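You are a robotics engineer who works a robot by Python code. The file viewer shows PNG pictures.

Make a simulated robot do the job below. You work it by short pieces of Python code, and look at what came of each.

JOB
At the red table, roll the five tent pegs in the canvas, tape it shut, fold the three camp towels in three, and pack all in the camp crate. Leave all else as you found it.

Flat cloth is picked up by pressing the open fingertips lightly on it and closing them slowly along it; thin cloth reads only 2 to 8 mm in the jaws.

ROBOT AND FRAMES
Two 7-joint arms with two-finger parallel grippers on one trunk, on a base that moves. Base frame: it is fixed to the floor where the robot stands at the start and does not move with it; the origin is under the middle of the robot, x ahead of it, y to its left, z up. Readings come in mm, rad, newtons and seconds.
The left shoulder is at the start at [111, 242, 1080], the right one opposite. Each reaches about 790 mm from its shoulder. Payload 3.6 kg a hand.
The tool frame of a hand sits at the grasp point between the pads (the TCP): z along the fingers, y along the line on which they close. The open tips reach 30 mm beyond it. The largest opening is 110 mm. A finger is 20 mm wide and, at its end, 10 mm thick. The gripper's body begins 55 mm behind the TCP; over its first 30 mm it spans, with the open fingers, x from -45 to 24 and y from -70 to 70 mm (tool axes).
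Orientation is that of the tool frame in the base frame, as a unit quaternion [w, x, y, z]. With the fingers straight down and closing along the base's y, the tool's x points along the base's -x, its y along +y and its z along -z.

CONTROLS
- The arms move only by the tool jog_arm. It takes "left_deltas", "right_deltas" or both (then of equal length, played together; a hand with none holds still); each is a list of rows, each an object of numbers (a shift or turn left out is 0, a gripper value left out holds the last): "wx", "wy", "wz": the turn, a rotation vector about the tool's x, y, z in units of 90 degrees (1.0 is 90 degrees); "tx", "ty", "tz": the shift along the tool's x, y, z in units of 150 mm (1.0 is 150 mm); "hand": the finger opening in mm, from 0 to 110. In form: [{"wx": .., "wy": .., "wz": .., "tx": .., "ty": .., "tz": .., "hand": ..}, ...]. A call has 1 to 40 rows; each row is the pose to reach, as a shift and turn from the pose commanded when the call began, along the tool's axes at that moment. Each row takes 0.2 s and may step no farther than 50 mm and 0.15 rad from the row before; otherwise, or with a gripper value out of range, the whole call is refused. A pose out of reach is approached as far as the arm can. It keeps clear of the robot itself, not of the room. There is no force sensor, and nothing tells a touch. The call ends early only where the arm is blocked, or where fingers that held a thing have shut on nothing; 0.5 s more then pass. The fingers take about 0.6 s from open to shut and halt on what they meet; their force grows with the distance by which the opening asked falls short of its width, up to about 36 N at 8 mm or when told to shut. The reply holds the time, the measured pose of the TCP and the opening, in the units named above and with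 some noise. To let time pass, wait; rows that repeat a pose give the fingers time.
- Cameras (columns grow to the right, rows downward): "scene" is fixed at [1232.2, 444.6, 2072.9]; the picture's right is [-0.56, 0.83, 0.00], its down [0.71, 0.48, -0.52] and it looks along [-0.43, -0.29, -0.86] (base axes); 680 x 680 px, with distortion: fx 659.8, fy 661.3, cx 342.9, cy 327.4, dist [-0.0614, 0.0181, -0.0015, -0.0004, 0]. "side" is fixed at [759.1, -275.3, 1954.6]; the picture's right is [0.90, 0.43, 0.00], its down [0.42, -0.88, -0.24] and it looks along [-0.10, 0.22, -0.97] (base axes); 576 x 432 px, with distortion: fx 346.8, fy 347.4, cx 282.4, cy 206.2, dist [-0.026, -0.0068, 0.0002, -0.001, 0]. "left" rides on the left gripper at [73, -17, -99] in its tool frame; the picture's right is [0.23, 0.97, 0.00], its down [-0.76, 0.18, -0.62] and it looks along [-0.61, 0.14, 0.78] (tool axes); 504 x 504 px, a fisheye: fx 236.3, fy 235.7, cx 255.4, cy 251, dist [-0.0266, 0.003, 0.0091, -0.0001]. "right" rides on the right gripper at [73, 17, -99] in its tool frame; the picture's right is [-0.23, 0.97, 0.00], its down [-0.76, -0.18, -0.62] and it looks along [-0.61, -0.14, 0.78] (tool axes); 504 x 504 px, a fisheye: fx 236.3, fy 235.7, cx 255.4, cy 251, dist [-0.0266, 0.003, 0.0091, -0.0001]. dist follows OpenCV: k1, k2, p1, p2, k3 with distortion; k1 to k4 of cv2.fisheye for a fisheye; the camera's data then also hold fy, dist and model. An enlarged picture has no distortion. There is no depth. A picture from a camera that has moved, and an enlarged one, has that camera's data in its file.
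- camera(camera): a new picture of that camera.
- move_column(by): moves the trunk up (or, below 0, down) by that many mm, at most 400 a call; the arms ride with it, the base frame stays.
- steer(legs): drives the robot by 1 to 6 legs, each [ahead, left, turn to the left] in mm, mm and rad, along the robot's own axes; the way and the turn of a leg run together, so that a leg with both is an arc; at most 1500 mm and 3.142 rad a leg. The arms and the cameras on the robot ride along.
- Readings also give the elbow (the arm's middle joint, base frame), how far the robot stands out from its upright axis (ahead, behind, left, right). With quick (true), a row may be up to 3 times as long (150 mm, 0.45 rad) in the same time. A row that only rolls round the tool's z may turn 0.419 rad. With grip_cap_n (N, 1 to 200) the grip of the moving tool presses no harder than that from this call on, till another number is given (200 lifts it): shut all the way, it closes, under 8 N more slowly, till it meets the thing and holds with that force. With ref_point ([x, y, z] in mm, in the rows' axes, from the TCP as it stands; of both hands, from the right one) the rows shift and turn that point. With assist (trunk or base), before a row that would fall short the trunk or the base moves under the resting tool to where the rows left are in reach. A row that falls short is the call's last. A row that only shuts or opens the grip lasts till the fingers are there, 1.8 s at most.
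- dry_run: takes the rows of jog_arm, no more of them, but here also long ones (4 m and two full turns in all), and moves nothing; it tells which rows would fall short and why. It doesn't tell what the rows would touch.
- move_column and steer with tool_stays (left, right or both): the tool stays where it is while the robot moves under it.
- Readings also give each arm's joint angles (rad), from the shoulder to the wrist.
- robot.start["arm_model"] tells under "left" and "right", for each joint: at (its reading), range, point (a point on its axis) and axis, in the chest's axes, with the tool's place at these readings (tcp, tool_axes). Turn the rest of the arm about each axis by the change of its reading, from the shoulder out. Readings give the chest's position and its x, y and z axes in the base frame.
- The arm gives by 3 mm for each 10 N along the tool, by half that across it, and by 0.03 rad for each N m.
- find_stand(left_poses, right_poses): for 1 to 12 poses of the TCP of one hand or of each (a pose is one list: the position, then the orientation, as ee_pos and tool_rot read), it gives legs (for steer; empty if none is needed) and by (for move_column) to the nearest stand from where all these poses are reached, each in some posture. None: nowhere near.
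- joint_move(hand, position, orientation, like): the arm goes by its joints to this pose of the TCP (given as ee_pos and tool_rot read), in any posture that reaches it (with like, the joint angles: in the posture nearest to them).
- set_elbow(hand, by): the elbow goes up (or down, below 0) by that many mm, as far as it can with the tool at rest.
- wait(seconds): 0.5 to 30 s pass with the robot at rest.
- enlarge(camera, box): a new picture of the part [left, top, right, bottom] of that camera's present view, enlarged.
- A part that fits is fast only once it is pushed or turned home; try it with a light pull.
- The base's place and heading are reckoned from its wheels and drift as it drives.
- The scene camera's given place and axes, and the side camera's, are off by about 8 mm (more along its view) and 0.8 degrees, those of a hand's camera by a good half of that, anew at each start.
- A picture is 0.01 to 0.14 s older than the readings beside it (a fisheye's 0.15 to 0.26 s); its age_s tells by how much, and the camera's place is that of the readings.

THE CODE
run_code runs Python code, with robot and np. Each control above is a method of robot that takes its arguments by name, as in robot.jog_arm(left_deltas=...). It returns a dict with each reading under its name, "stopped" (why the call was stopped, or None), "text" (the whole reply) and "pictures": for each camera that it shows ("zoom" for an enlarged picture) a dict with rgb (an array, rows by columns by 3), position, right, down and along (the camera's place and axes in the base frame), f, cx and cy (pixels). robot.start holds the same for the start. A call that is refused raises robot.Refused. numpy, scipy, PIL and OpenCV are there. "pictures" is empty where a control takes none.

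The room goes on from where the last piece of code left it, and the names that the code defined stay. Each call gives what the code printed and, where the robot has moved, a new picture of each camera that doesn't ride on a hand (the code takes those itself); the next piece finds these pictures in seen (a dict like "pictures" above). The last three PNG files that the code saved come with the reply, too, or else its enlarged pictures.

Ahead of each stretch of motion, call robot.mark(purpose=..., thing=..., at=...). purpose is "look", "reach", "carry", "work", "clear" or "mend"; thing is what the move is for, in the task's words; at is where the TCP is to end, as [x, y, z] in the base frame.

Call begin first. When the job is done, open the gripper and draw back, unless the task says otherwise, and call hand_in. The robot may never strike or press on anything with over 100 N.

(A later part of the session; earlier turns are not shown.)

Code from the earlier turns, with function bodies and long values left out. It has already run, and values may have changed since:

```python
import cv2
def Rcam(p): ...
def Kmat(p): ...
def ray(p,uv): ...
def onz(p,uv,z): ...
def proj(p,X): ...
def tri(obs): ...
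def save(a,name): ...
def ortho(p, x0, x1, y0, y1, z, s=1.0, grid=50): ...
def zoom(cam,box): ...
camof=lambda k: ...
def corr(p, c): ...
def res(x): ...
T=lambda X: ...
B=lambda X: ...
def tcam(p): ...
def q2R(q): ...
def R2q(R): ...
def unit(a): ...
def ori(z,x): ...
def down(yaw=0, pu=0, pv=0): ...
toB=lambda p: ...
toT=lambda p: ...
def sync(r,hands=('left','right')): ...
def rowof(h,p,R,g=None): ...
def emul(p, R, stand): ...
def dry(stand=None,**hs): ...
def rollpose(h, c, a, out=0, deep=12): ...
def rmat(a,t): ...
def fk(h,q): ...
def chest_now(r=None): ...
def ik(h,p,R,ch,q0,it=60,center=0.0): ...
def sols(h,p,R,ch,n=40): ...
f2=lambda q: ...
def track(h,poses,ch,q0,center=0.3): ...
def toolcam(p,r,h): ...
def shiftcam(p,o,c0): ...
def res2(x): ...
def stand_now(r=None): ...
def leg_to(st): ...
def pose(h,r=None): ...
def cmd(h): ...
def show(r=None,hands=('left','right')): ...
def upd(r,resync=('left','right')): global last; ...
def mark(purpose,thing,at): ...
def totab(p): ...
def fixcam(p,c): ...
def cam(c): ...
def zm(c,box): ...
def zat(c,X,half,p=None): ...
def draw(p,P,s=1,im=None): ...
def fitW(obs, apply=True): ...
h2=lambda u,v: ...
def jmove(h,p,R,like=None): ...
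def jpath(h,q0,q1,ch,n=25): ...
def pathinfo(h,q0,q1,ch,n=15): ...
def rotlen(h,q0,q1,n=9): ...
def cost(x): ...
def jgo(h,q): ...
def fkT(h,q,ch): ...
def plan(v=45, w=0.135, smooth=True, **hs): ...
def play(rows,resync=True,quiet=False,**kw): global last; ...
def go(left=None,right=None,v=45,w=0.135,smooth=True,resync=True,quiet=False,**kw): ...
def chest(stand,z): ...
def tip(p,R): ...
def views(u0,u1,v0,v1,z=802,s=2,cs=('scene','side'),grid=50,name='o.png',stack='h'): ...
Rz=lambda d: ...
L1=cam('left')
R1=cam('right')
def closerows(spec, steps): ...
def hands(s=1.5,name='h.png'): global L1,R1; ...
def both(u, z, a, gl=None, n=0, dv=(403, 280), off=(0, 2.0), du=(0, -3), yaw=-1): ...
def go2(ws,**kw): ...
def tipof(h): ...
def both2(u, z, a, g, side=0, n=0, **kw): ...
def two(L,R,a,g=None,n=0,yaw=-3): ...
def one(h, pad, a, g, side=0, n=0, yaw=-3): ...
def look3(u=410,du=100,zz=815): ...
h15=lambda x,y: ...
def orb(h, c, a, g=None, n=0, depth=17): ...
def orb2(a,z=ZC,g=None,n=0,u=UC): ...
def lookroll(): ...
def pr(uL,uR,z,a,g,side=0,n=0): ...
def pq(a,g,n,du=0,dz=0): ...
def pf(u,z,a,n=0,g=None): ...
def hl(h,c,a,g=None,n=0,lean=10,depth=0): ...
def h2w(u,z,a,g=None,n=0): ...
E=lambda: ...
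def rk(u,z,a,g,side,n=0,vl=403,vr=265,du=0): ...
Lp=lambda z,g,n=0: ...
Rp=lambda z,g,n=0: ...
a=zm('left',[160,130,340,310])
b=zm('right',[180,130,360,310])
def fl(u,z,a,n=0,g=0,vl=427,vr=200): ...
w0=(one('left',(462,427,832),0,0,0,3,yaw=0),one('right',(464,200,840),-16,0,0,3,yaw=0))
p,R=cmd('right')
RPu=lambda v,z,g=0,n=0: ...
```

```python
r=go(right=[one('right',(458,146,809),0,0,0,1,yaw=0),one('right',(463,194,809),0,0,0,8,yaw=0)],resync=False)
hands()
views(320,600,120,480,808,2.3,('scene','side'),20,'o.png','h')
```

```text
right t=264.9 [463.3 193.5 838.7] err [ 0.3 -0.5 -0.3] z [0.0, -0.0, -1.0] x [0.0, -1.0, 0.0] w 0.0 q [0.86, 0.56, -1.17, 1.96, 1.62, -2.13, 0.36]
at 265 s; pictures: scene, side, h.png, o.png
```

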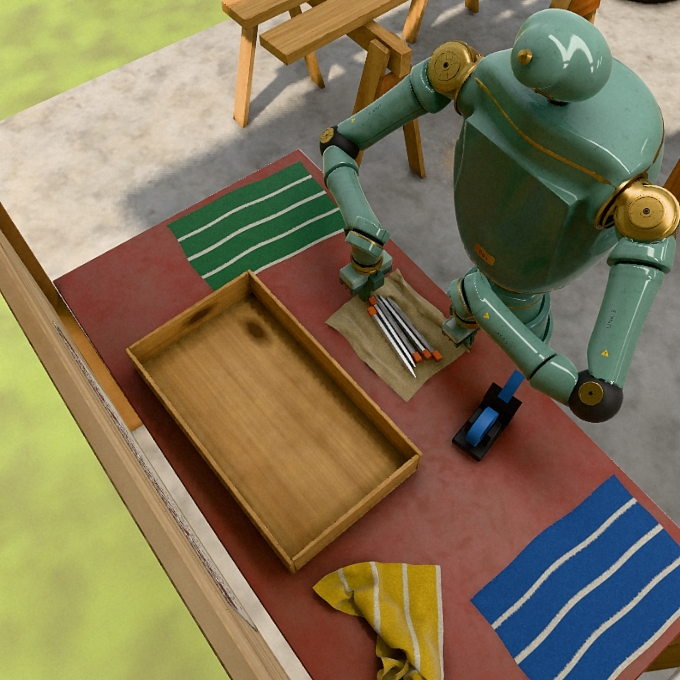

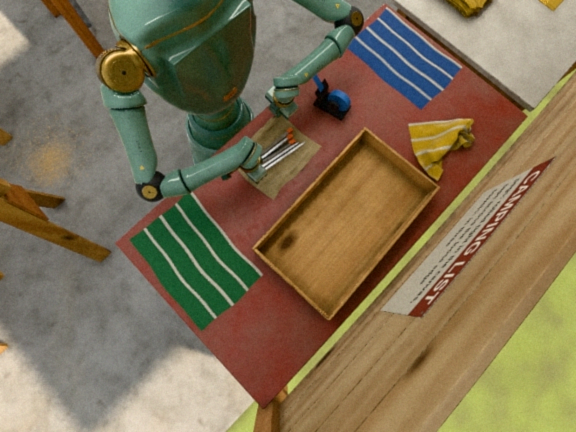

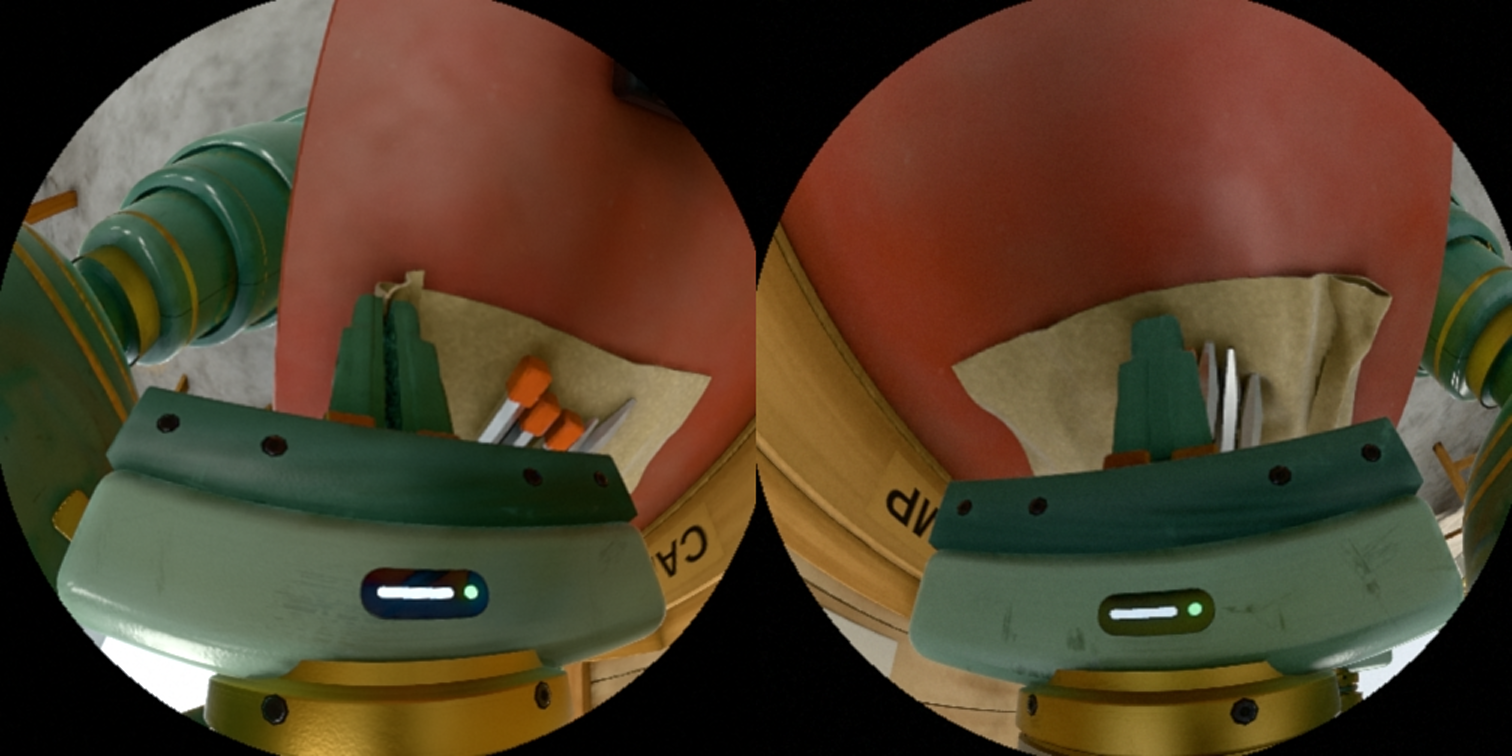

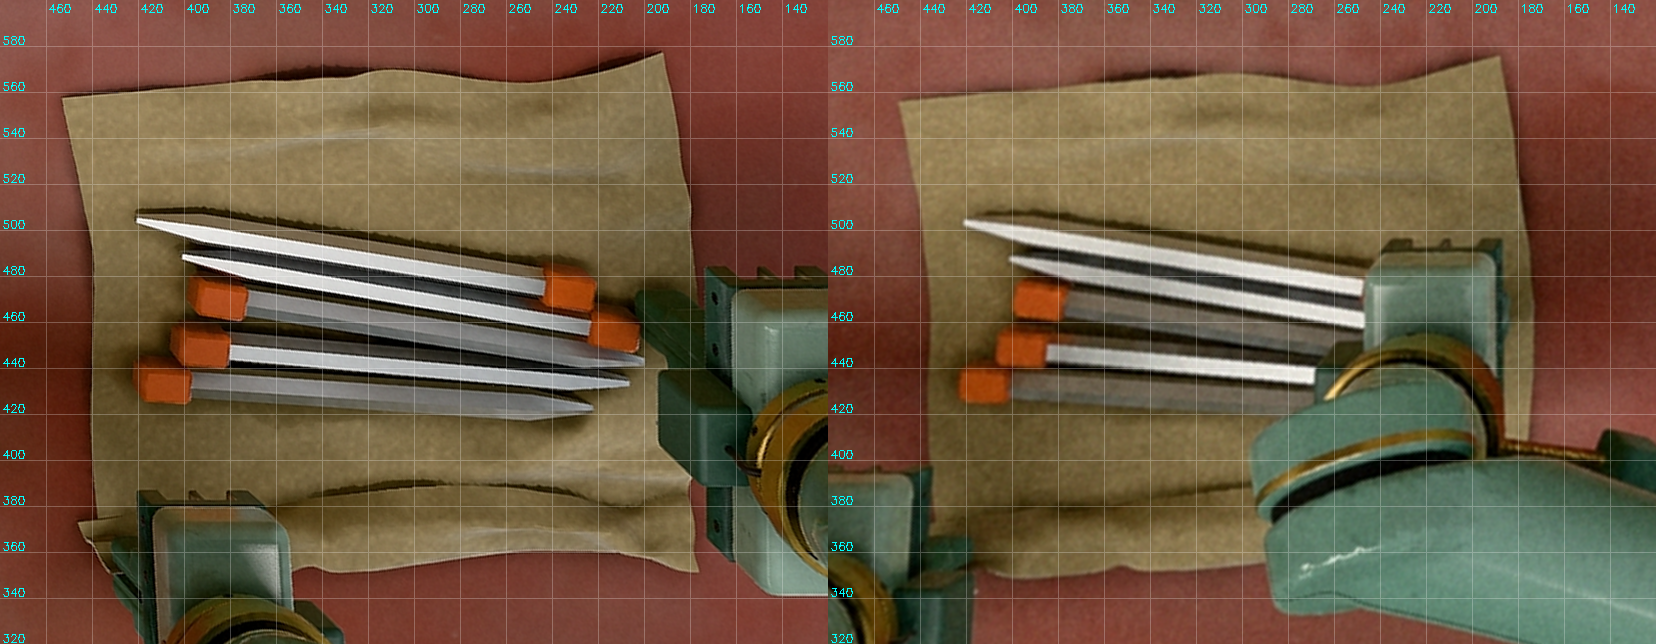

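```python
p,R=cmd('left'); r=play({'left':[(p,R,18.)]},resync=False,quiet=True)
mark('mend','tent pegs: square the row',one('left',(481,376,803),0,0,0,0,yaw=0)[0])
r=go(left=[one('left',(362,424,850),-8,18,0,2,yaw=0),one('left',(505,380,850),0,0,0,4,yaw=0),one('left',(521,376,803),0,0,0,3,yaw=0),one('left',(481,376,803),0,0,0,7,yaw=0)],
     right=[one('right',(463,186,822),0,0,0,2,yaw=0),one('right',(468,200,866),0,24,0,4,yaw=0),one('right',(468,200,866),0,24,0,3,yaw=0),one('right',(468,200,866),0,24,0,7,yaw=0)],resync=False)
hands()
views(320,600,140,480,808,2.4,('scene','side'),20,'o.png','h')
save(np.hstack([ortho(L1,380,540,300,450,808,4,20),ortho(R1,380,540,170,330,808,4,20)]),'z.png')
```

```text
left t=269.3 [480.3 375.8 833.2] err [-0.7 -0.2  0.2] z [0.0, -0.0, -1.0] x [0.0, 1.0, -0.0] w 0.0 q [1.18, 0.4, -1.55, 1.79, 1.63, -1.81, 0.4]
right t=269.3 [468.2 199.3 895.3] err [ 0.2 -0.7 -0.7] z [0.0, 0.0, -1.0] x [0.0, -1.0, -0.0] w 24.1 q [1.03, 0.57, -1.2, 2.04, 1.84, -2.22, 0.52]
at 269 s; pictures: scene, side, h.png, o.png, z.png
```

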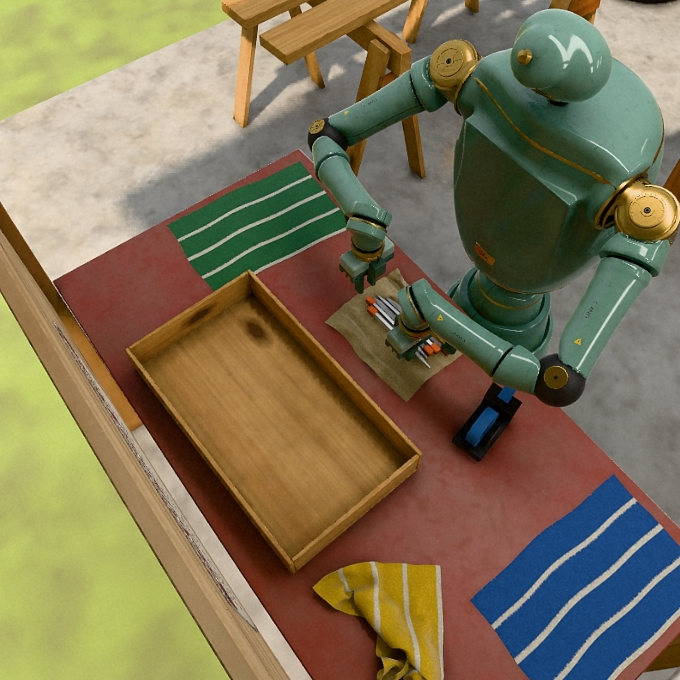

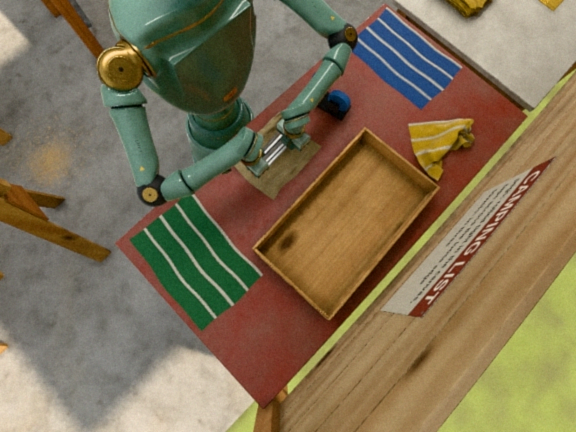

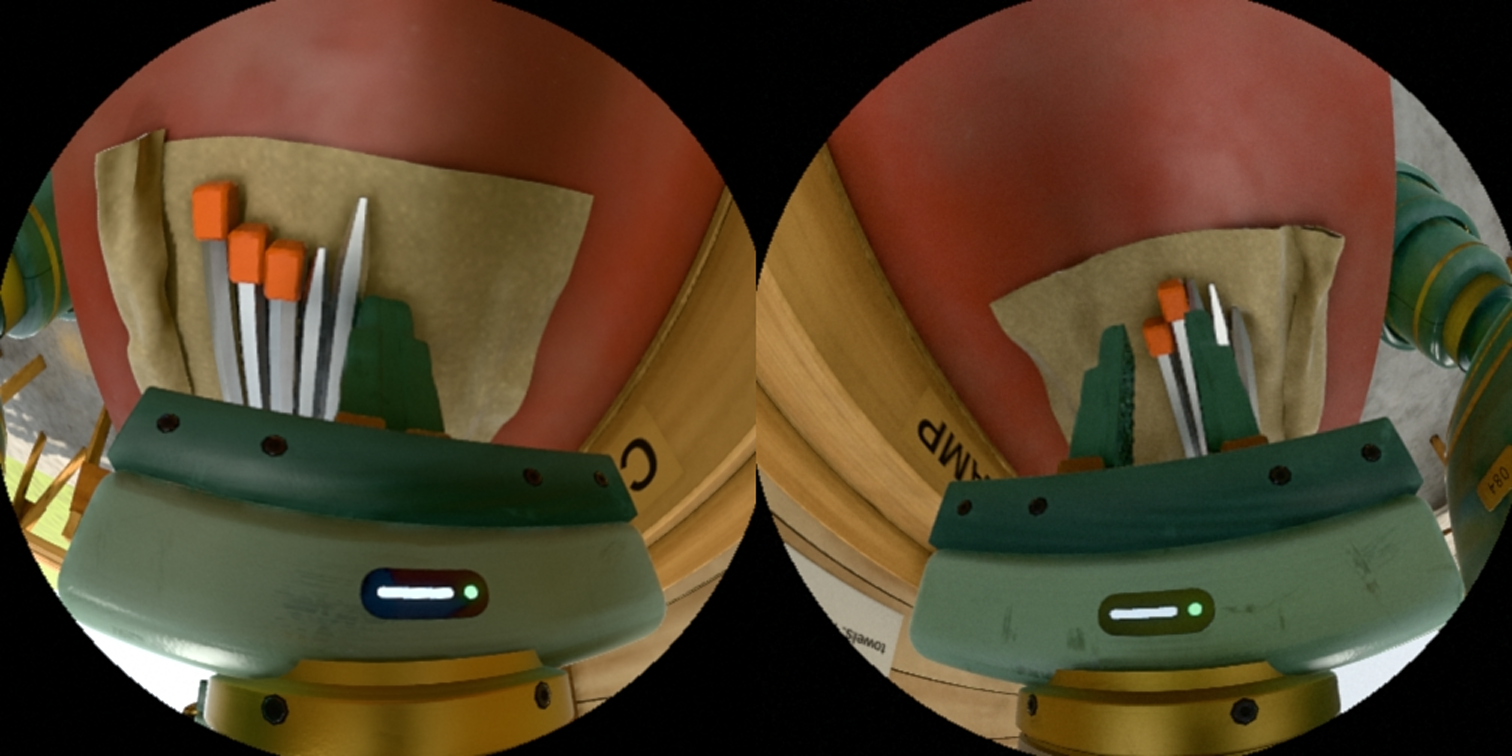

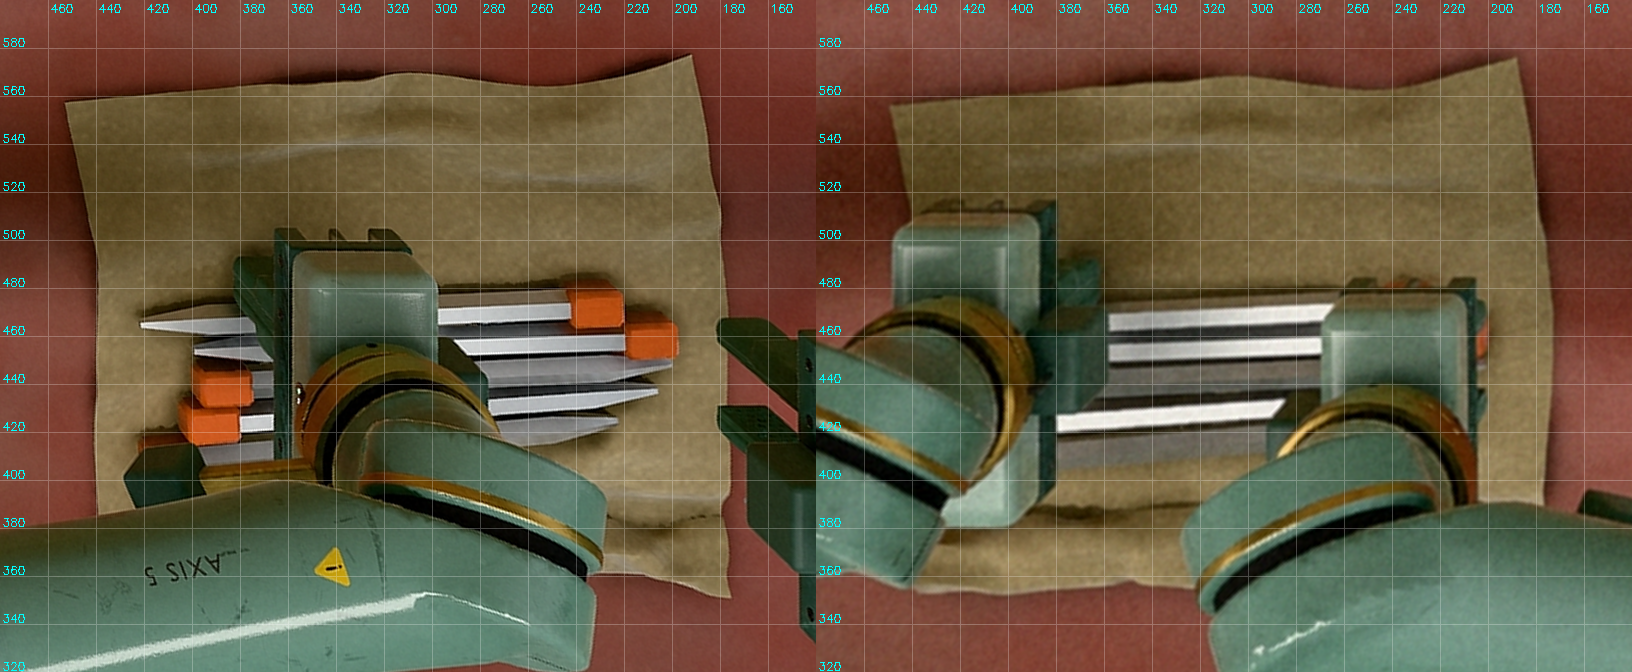

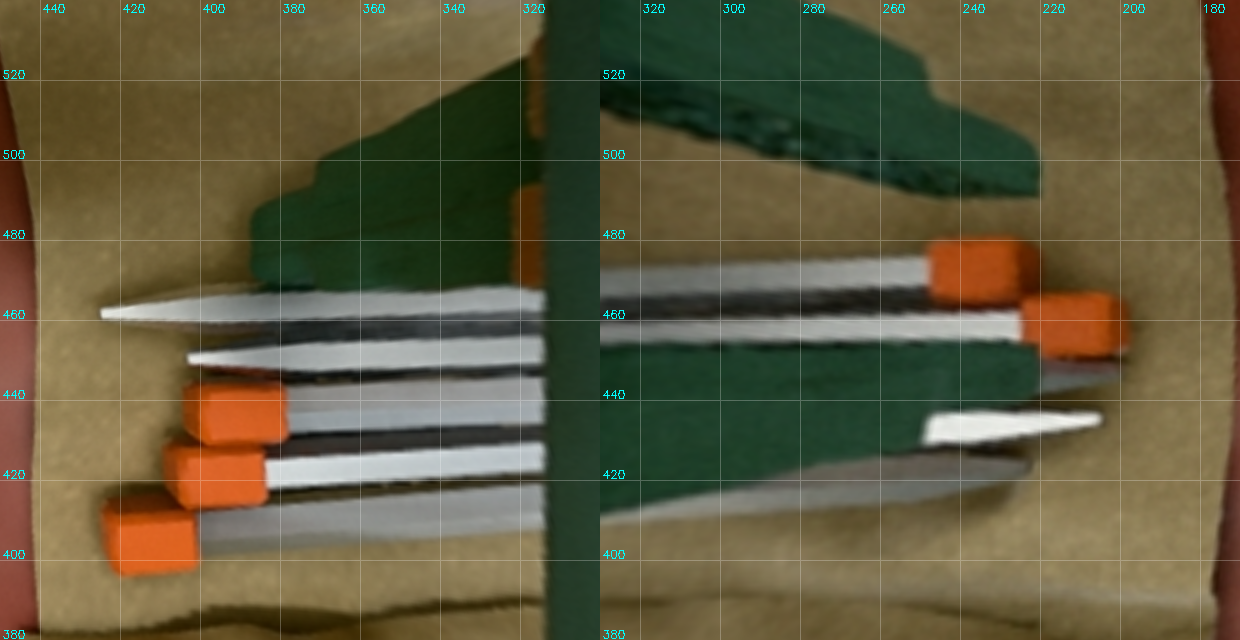

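```python
LE=lambda u,z,g,n=0,v=423:one('left',(u,v,z),0,g,0,n,yaw=4.7)
mark('reach','rear tent peg',LE(405,804,0)[0])
r=go(left=[one('left',(486,378,836),0,0,0,2,yaw=0),LE(410,840,30,3),LE(405,825,30,1),LE(405,804,30,3)],resync=False)
a=cam('left')
p,R=cmd('left'); r=play({'left':[(p,R,0.)]},resync=False)
save(cv2.resize(np.hstack([a['rgb'],cam('left')['rgb']]),None,fx=1.5,fy=1.5,interpolation=cv2.INTER_CUBIC),'h.png')
```

```text
left t=271.5 [404.1 422.4 833.7] err [-0.9 -0.6 -0.3] z [-0.0, 0.0, -1.0] x [-0.08, 1.0, 0.0] w 30.0 q [1.13, 0.58, -1.63, 2.12, 1.56, -1.83, 0.66]
left t=272.2 [404.  422.7 834.1] err [-1.  -0.3  0.1] z [-0.0, -0.0, -1.0] x [-0.09, 1.0, -0.0] w 13.9 q [1.14, 0.59, -1.63, 2.12, 1.56, -1.83, 0.67]
at 272 s; pictures: scene, side, h.png
```

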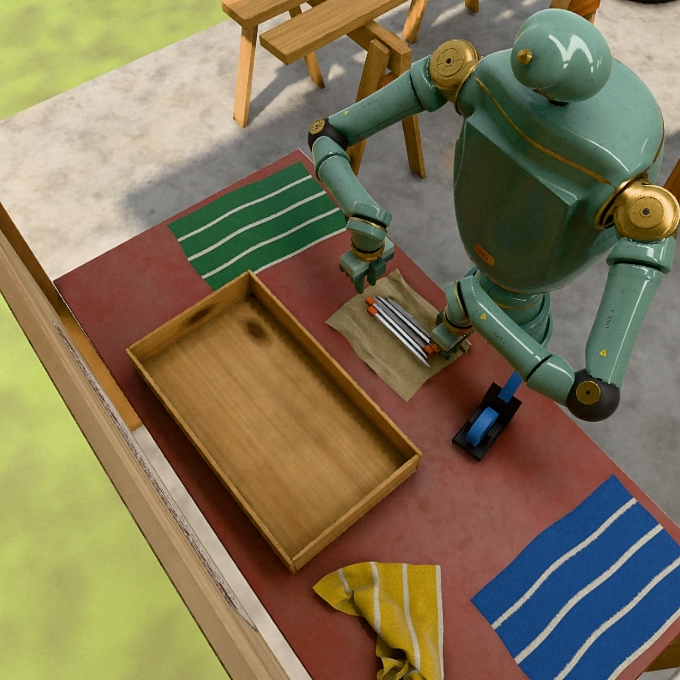

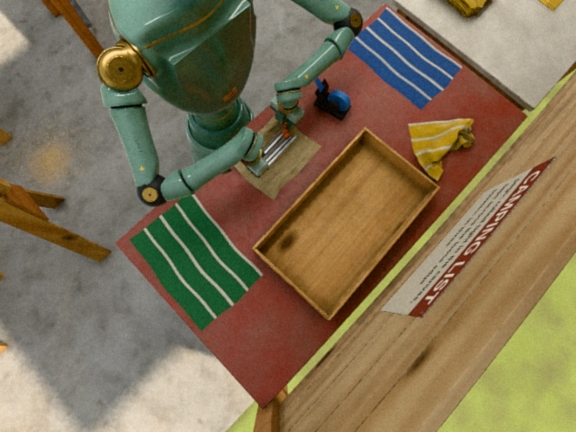

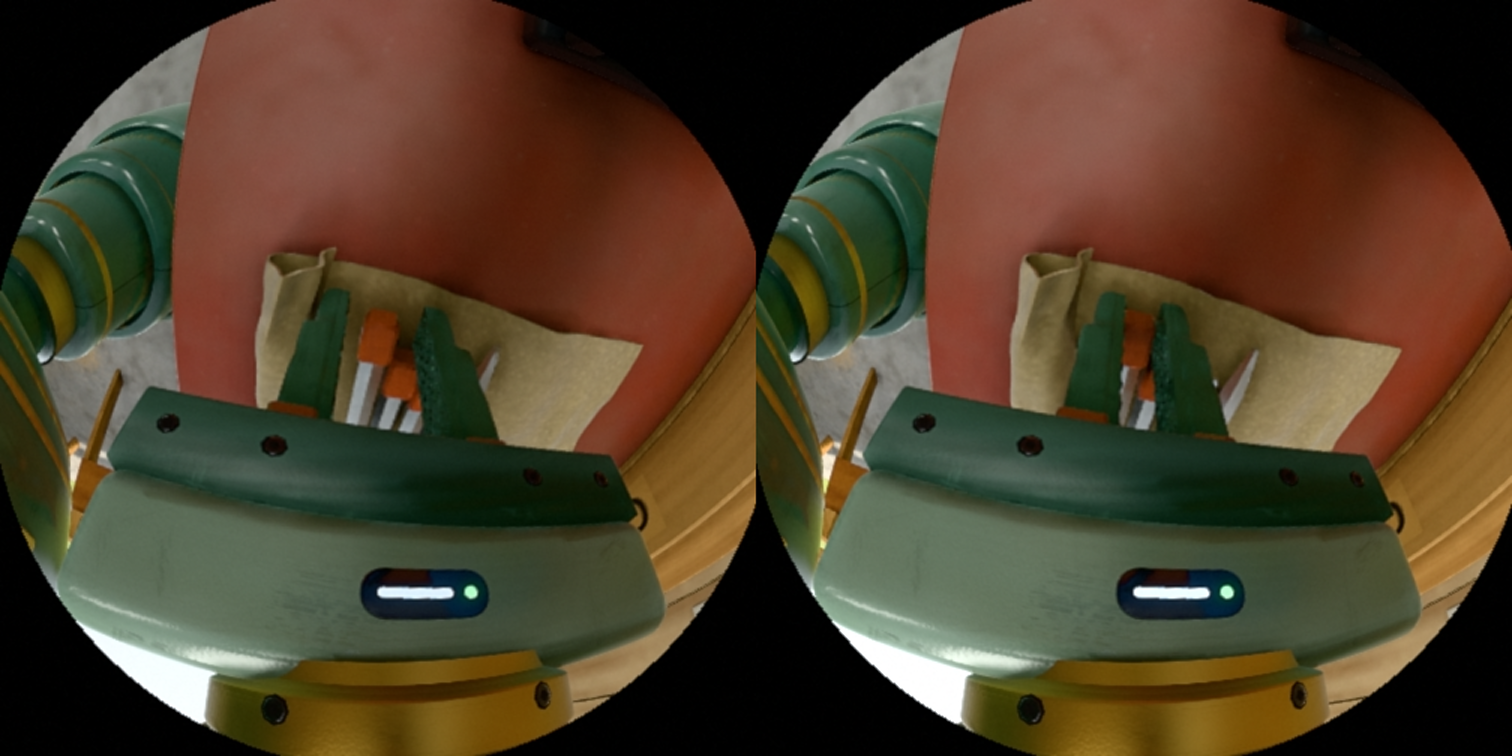

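```python
mark('carry','rear tent peg',LE(426,818,0)[0])
r=go(left=[LE(405,826,0,2),LE(426,827,0,2),LE(426.5,819,0,2)],resync=False)
hands()
views(370,520,160,460,815,3,('scene','side'),20,'o.png','h')
```

```text
left t=273.9 [425.6 422.7 849. ] err [-0.9 -0.3 -0. ] z [0.0, 0.0, -1.0] x [-0.08, 1.0, 0.0] w 13.9 q [1.18, 0.58, -1.6, 2.09, 1.62, -1.84, 0.63]
at 274 s; pictures: scene, side, h.png, o.png
```

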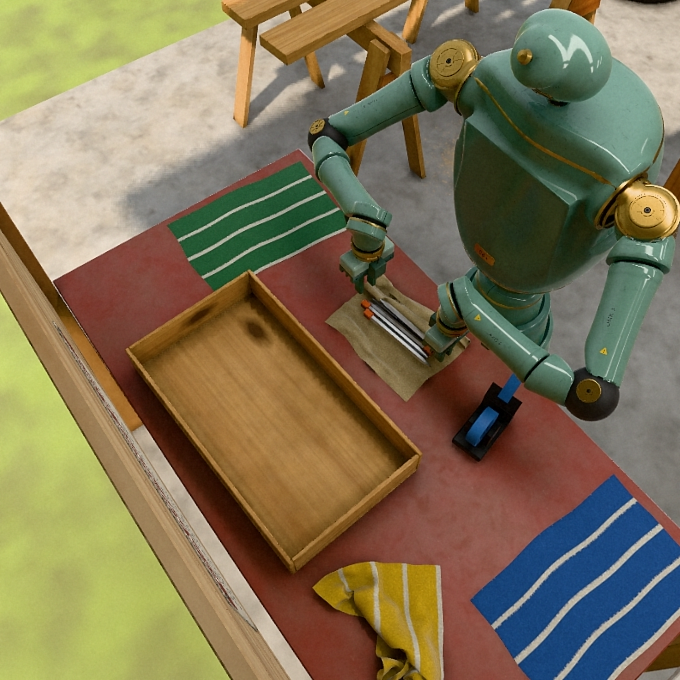

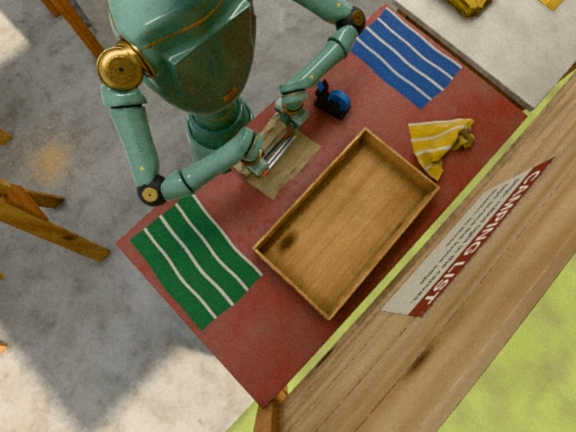

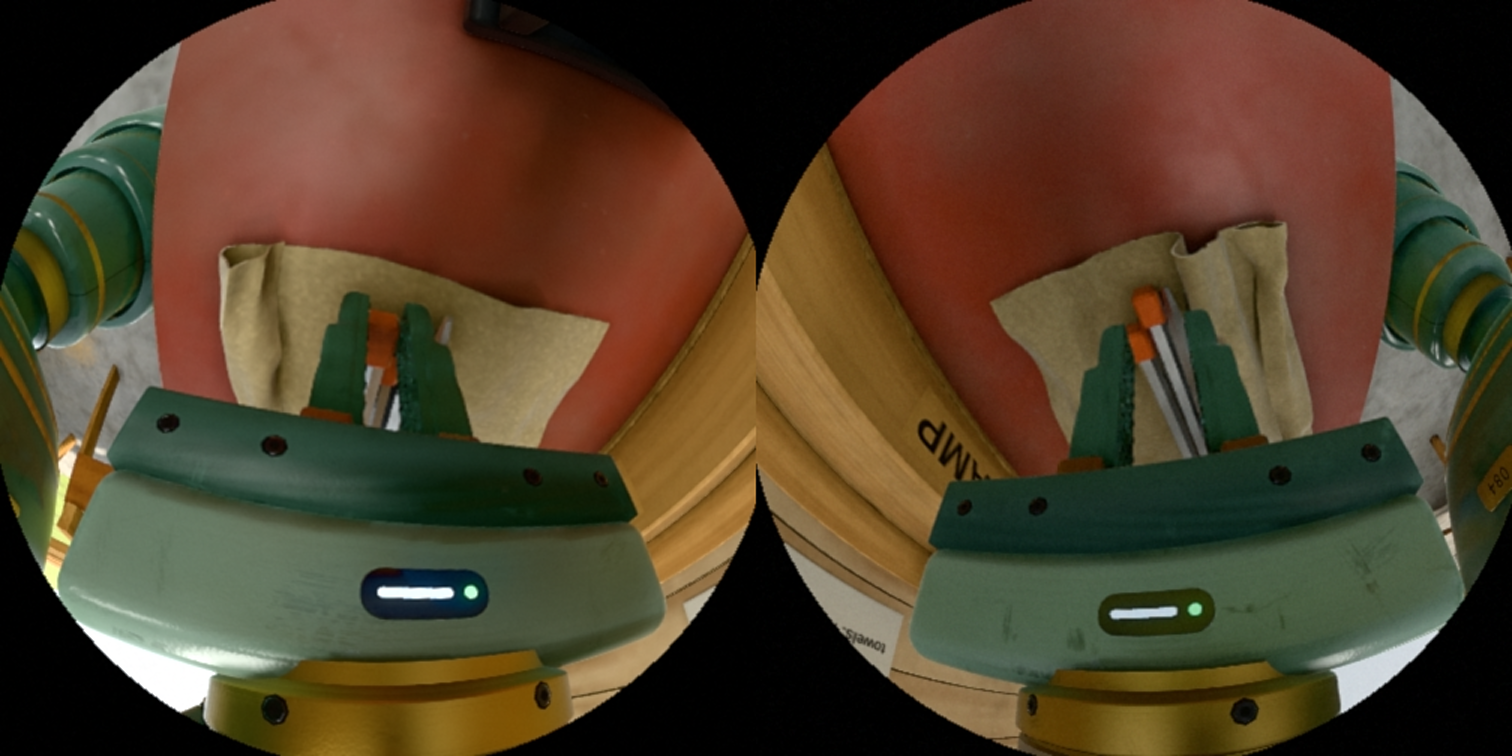

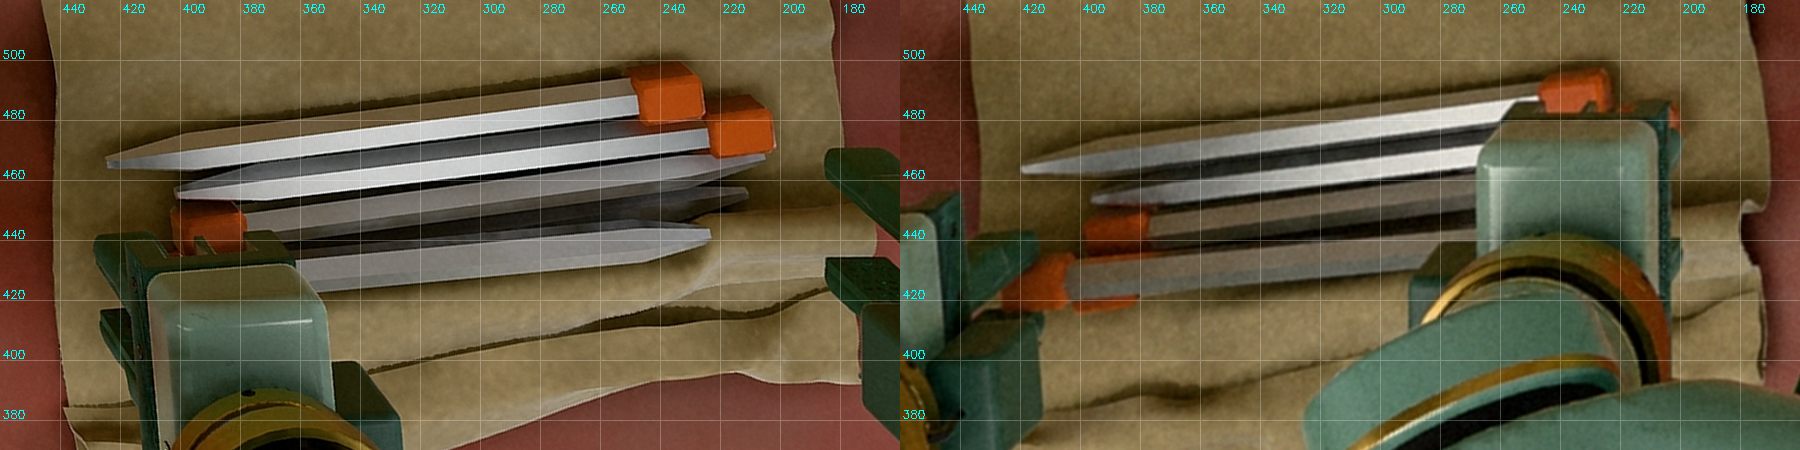

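```python
a=zat('scene',(440,222,815),16)['rgb']; b=zat('right',(440,215,815),50)['rgb']
save(np.hstack([a,cv2.resize(b,(680,680),interpolation=cv2.INTER_CUBIC)]),'z.png')
```

```text
at 274 s; pictures: z.png
```

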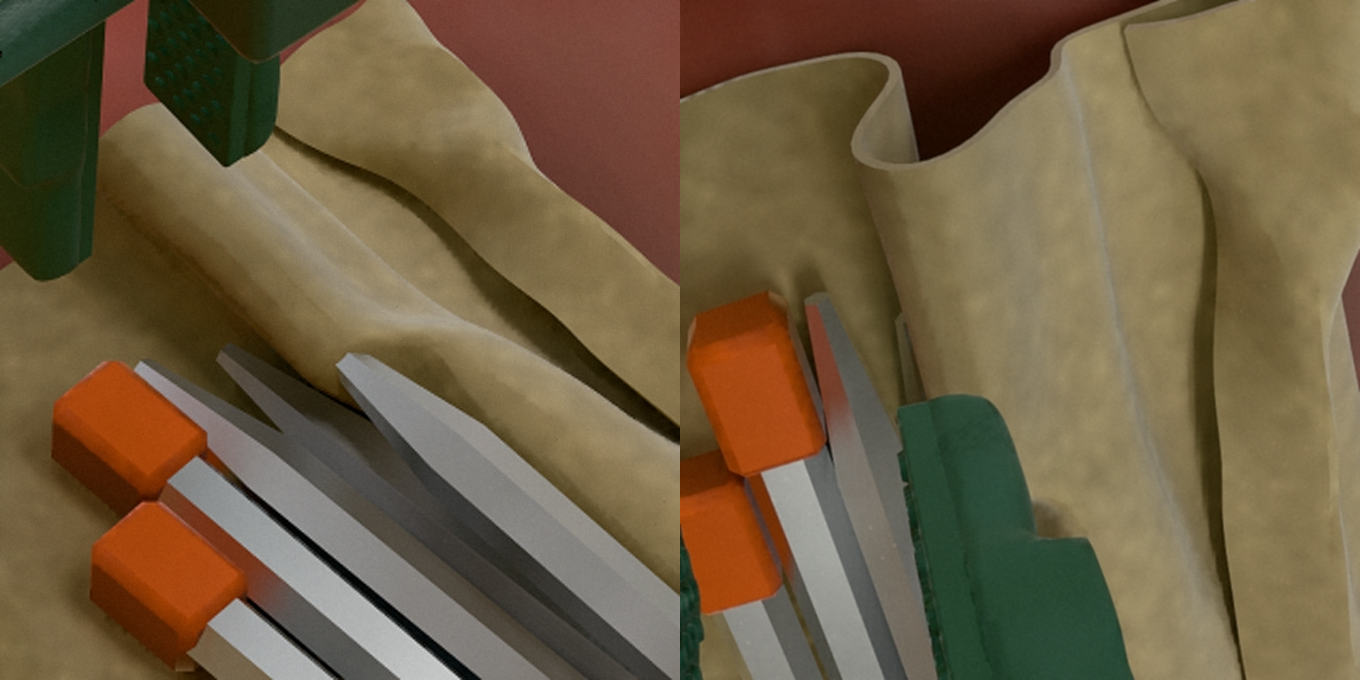

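```python
mark('mend','rear tent peg: free its point',LE(424.5,821,0,v=447)[0])
r=go(left=[LE(424.5,821,0,5,v=447)],resync=False)
a=zat('scene',(440,232,815),18)['rgb']; b=zat('right',(440,225,815),56)['rgb']
save(np.hstack([a,cv2.resize(b,(680,680),interpolation=cv2.INTER_CUBIC)]),'z.png')
views(340,520,160,460,815,3,('scene','side'),20,'o.png','h')
```

```text
left t=275.5 [424.  446.8 851.2] err [-0.5 -0.2  0.2] z [0.0, -0.0, -1.0] x [-0.08, 1.0, -0.0] w 13.9 q [1.18, 0.66, -1.59, 2.14, 1.61, -1.82, 0.59]
at 276 s; pictures: scene, side, z.png, o.png
```

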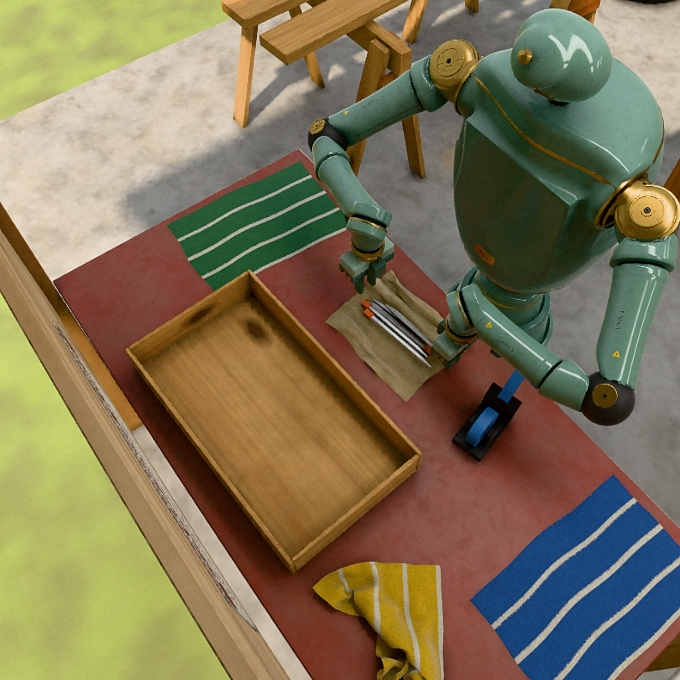

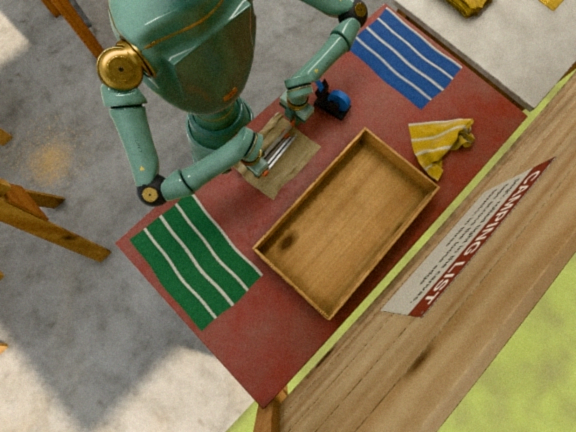

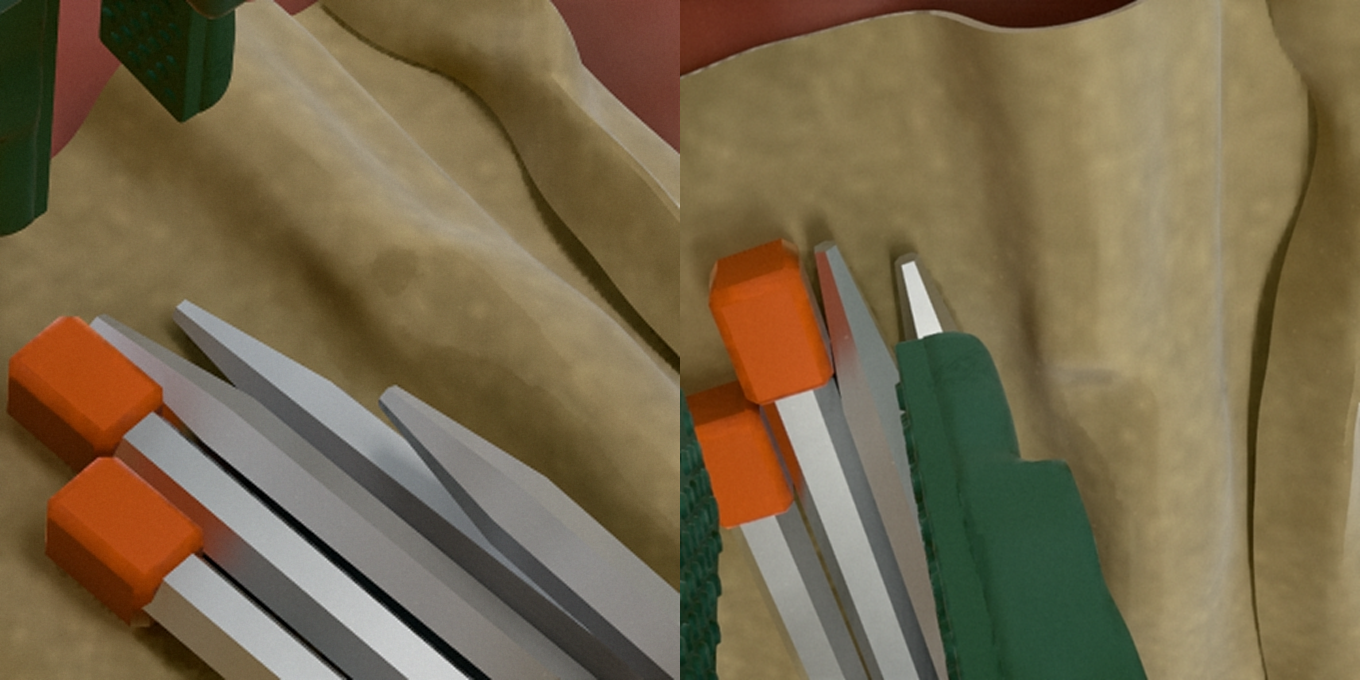

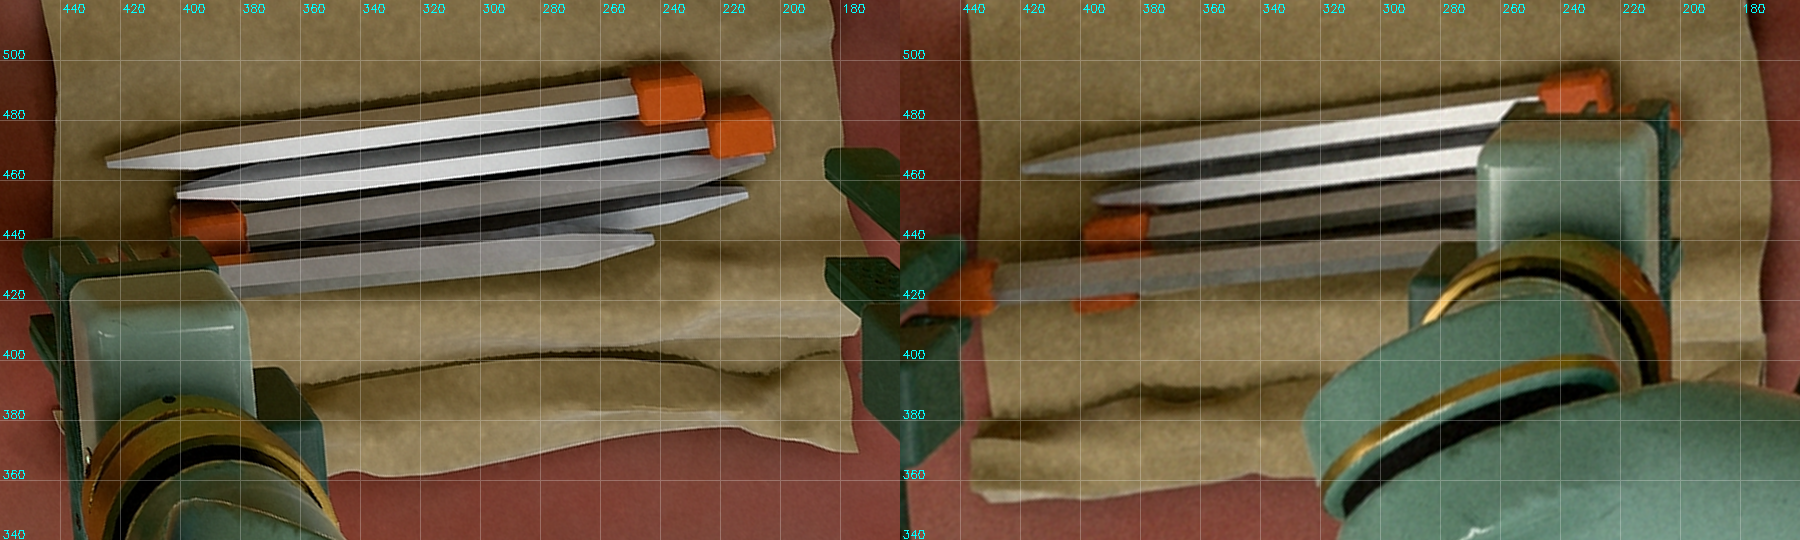

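```python
RB_=lambda u,z,g,side=0,n=0,v=236,yaw=7:one('right',(u,v,z),0,g,side,n,yaw=yaw)
mark('reach','front tent peg',RB_(488,808,0)[0])
r=go(left=[LE(408,830,0,3,v=440)],right=[RB_(477,838,34,-1,3)],resync=False)
hands()
b=zat('right',(475,235,815),60)
save(np.hstack([ortho(b,430,530,180,280,821,6,10),ortho(b,430,530,180,280,816,6,10)]),'o.png')
```

```text
left t=276.9 [407.2 439.5 859.8] err [-0.8 -0.5 -0.2] z [0.0, -0.0, -1.0] x [-0.08, 1.0, -0.0] w 13.9 q [1.2, 0.65, -1.61, 2.2, 1.63, -1.85, 0.67]
right t=276.9 [494.2 237.6 867.6] err [ 0.3 -0.4 -0.4] z [-0.0, 0.0, -1.0] x [0.12, -0.99, -0.0] w 34.0 q [0.98, 0.41, -1.18, 1.84, 1.73, -2.21, 0.31]
at 277 s; pictures: scene, side, h.png, o.png
```

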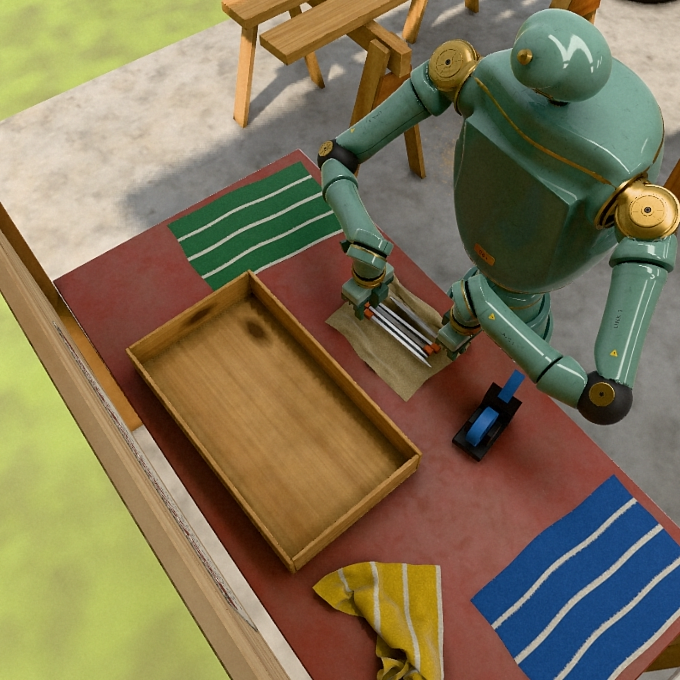

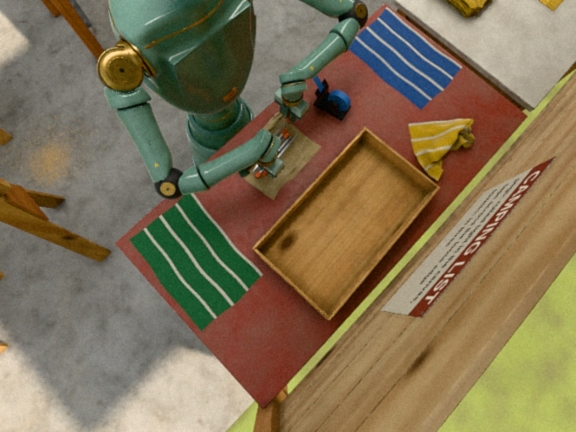

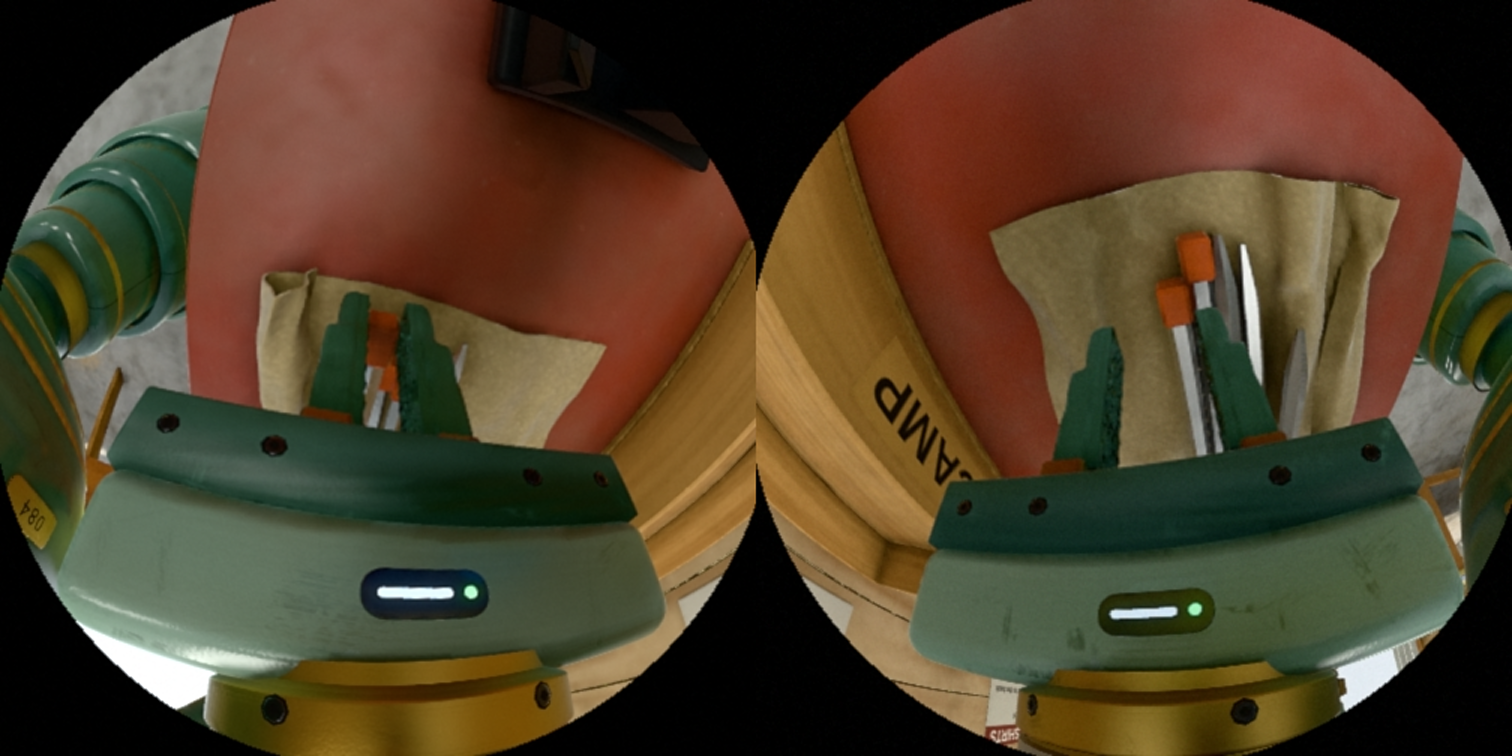

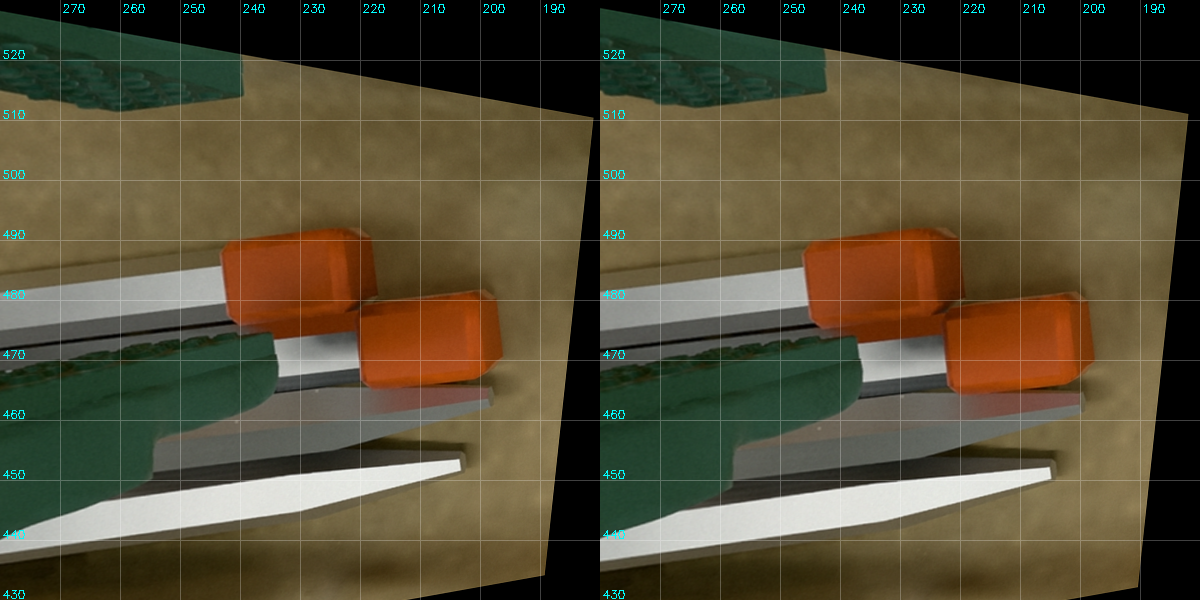

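```python
r=go(right=[RB_(497,828,30,-1,2,v=205,yaw=4),RB_(497,807,30,-1,2,v=205,yaw=4),RB_(472,807,30,-1,5,v=205,yaw=4)],resync=False)
b=zat('right',(470,230,812),64)
r=go(right=[RB_(472,807,30,-1,3,v=230,yaw=7)],resync=False)
c=zat('right',(470,240,812),64)
save(np.hstack([b['rgb'],c['rgb']]),'h.png')
views(340,520,160,460,810,3,('scene','side'),20,'o.png','h')
```

```text
right t=279.2 [487.1 205.8 837. ] err [ 0.1 -0.3 -0. ] z [-0.0, 0.0, -1.0] x [0.07, -1.0, -0.0] w 30.0 q [0.87, 0.49, -1.13, 1.86, 1.62, -2.14, 0.23]
right t=281.0 [486.7 230.8 836.7] err [-0.2 -1.  -0.3] z [-0.01, 0.0, -1.0] x [0.12, -0.99, -0.0] w 30.0 q [0.89, 0.42, -1.17, 1.82, 1.62, -2.15, 0.23]
at 281 s; pictures: scene, side, h.png, o.png
```

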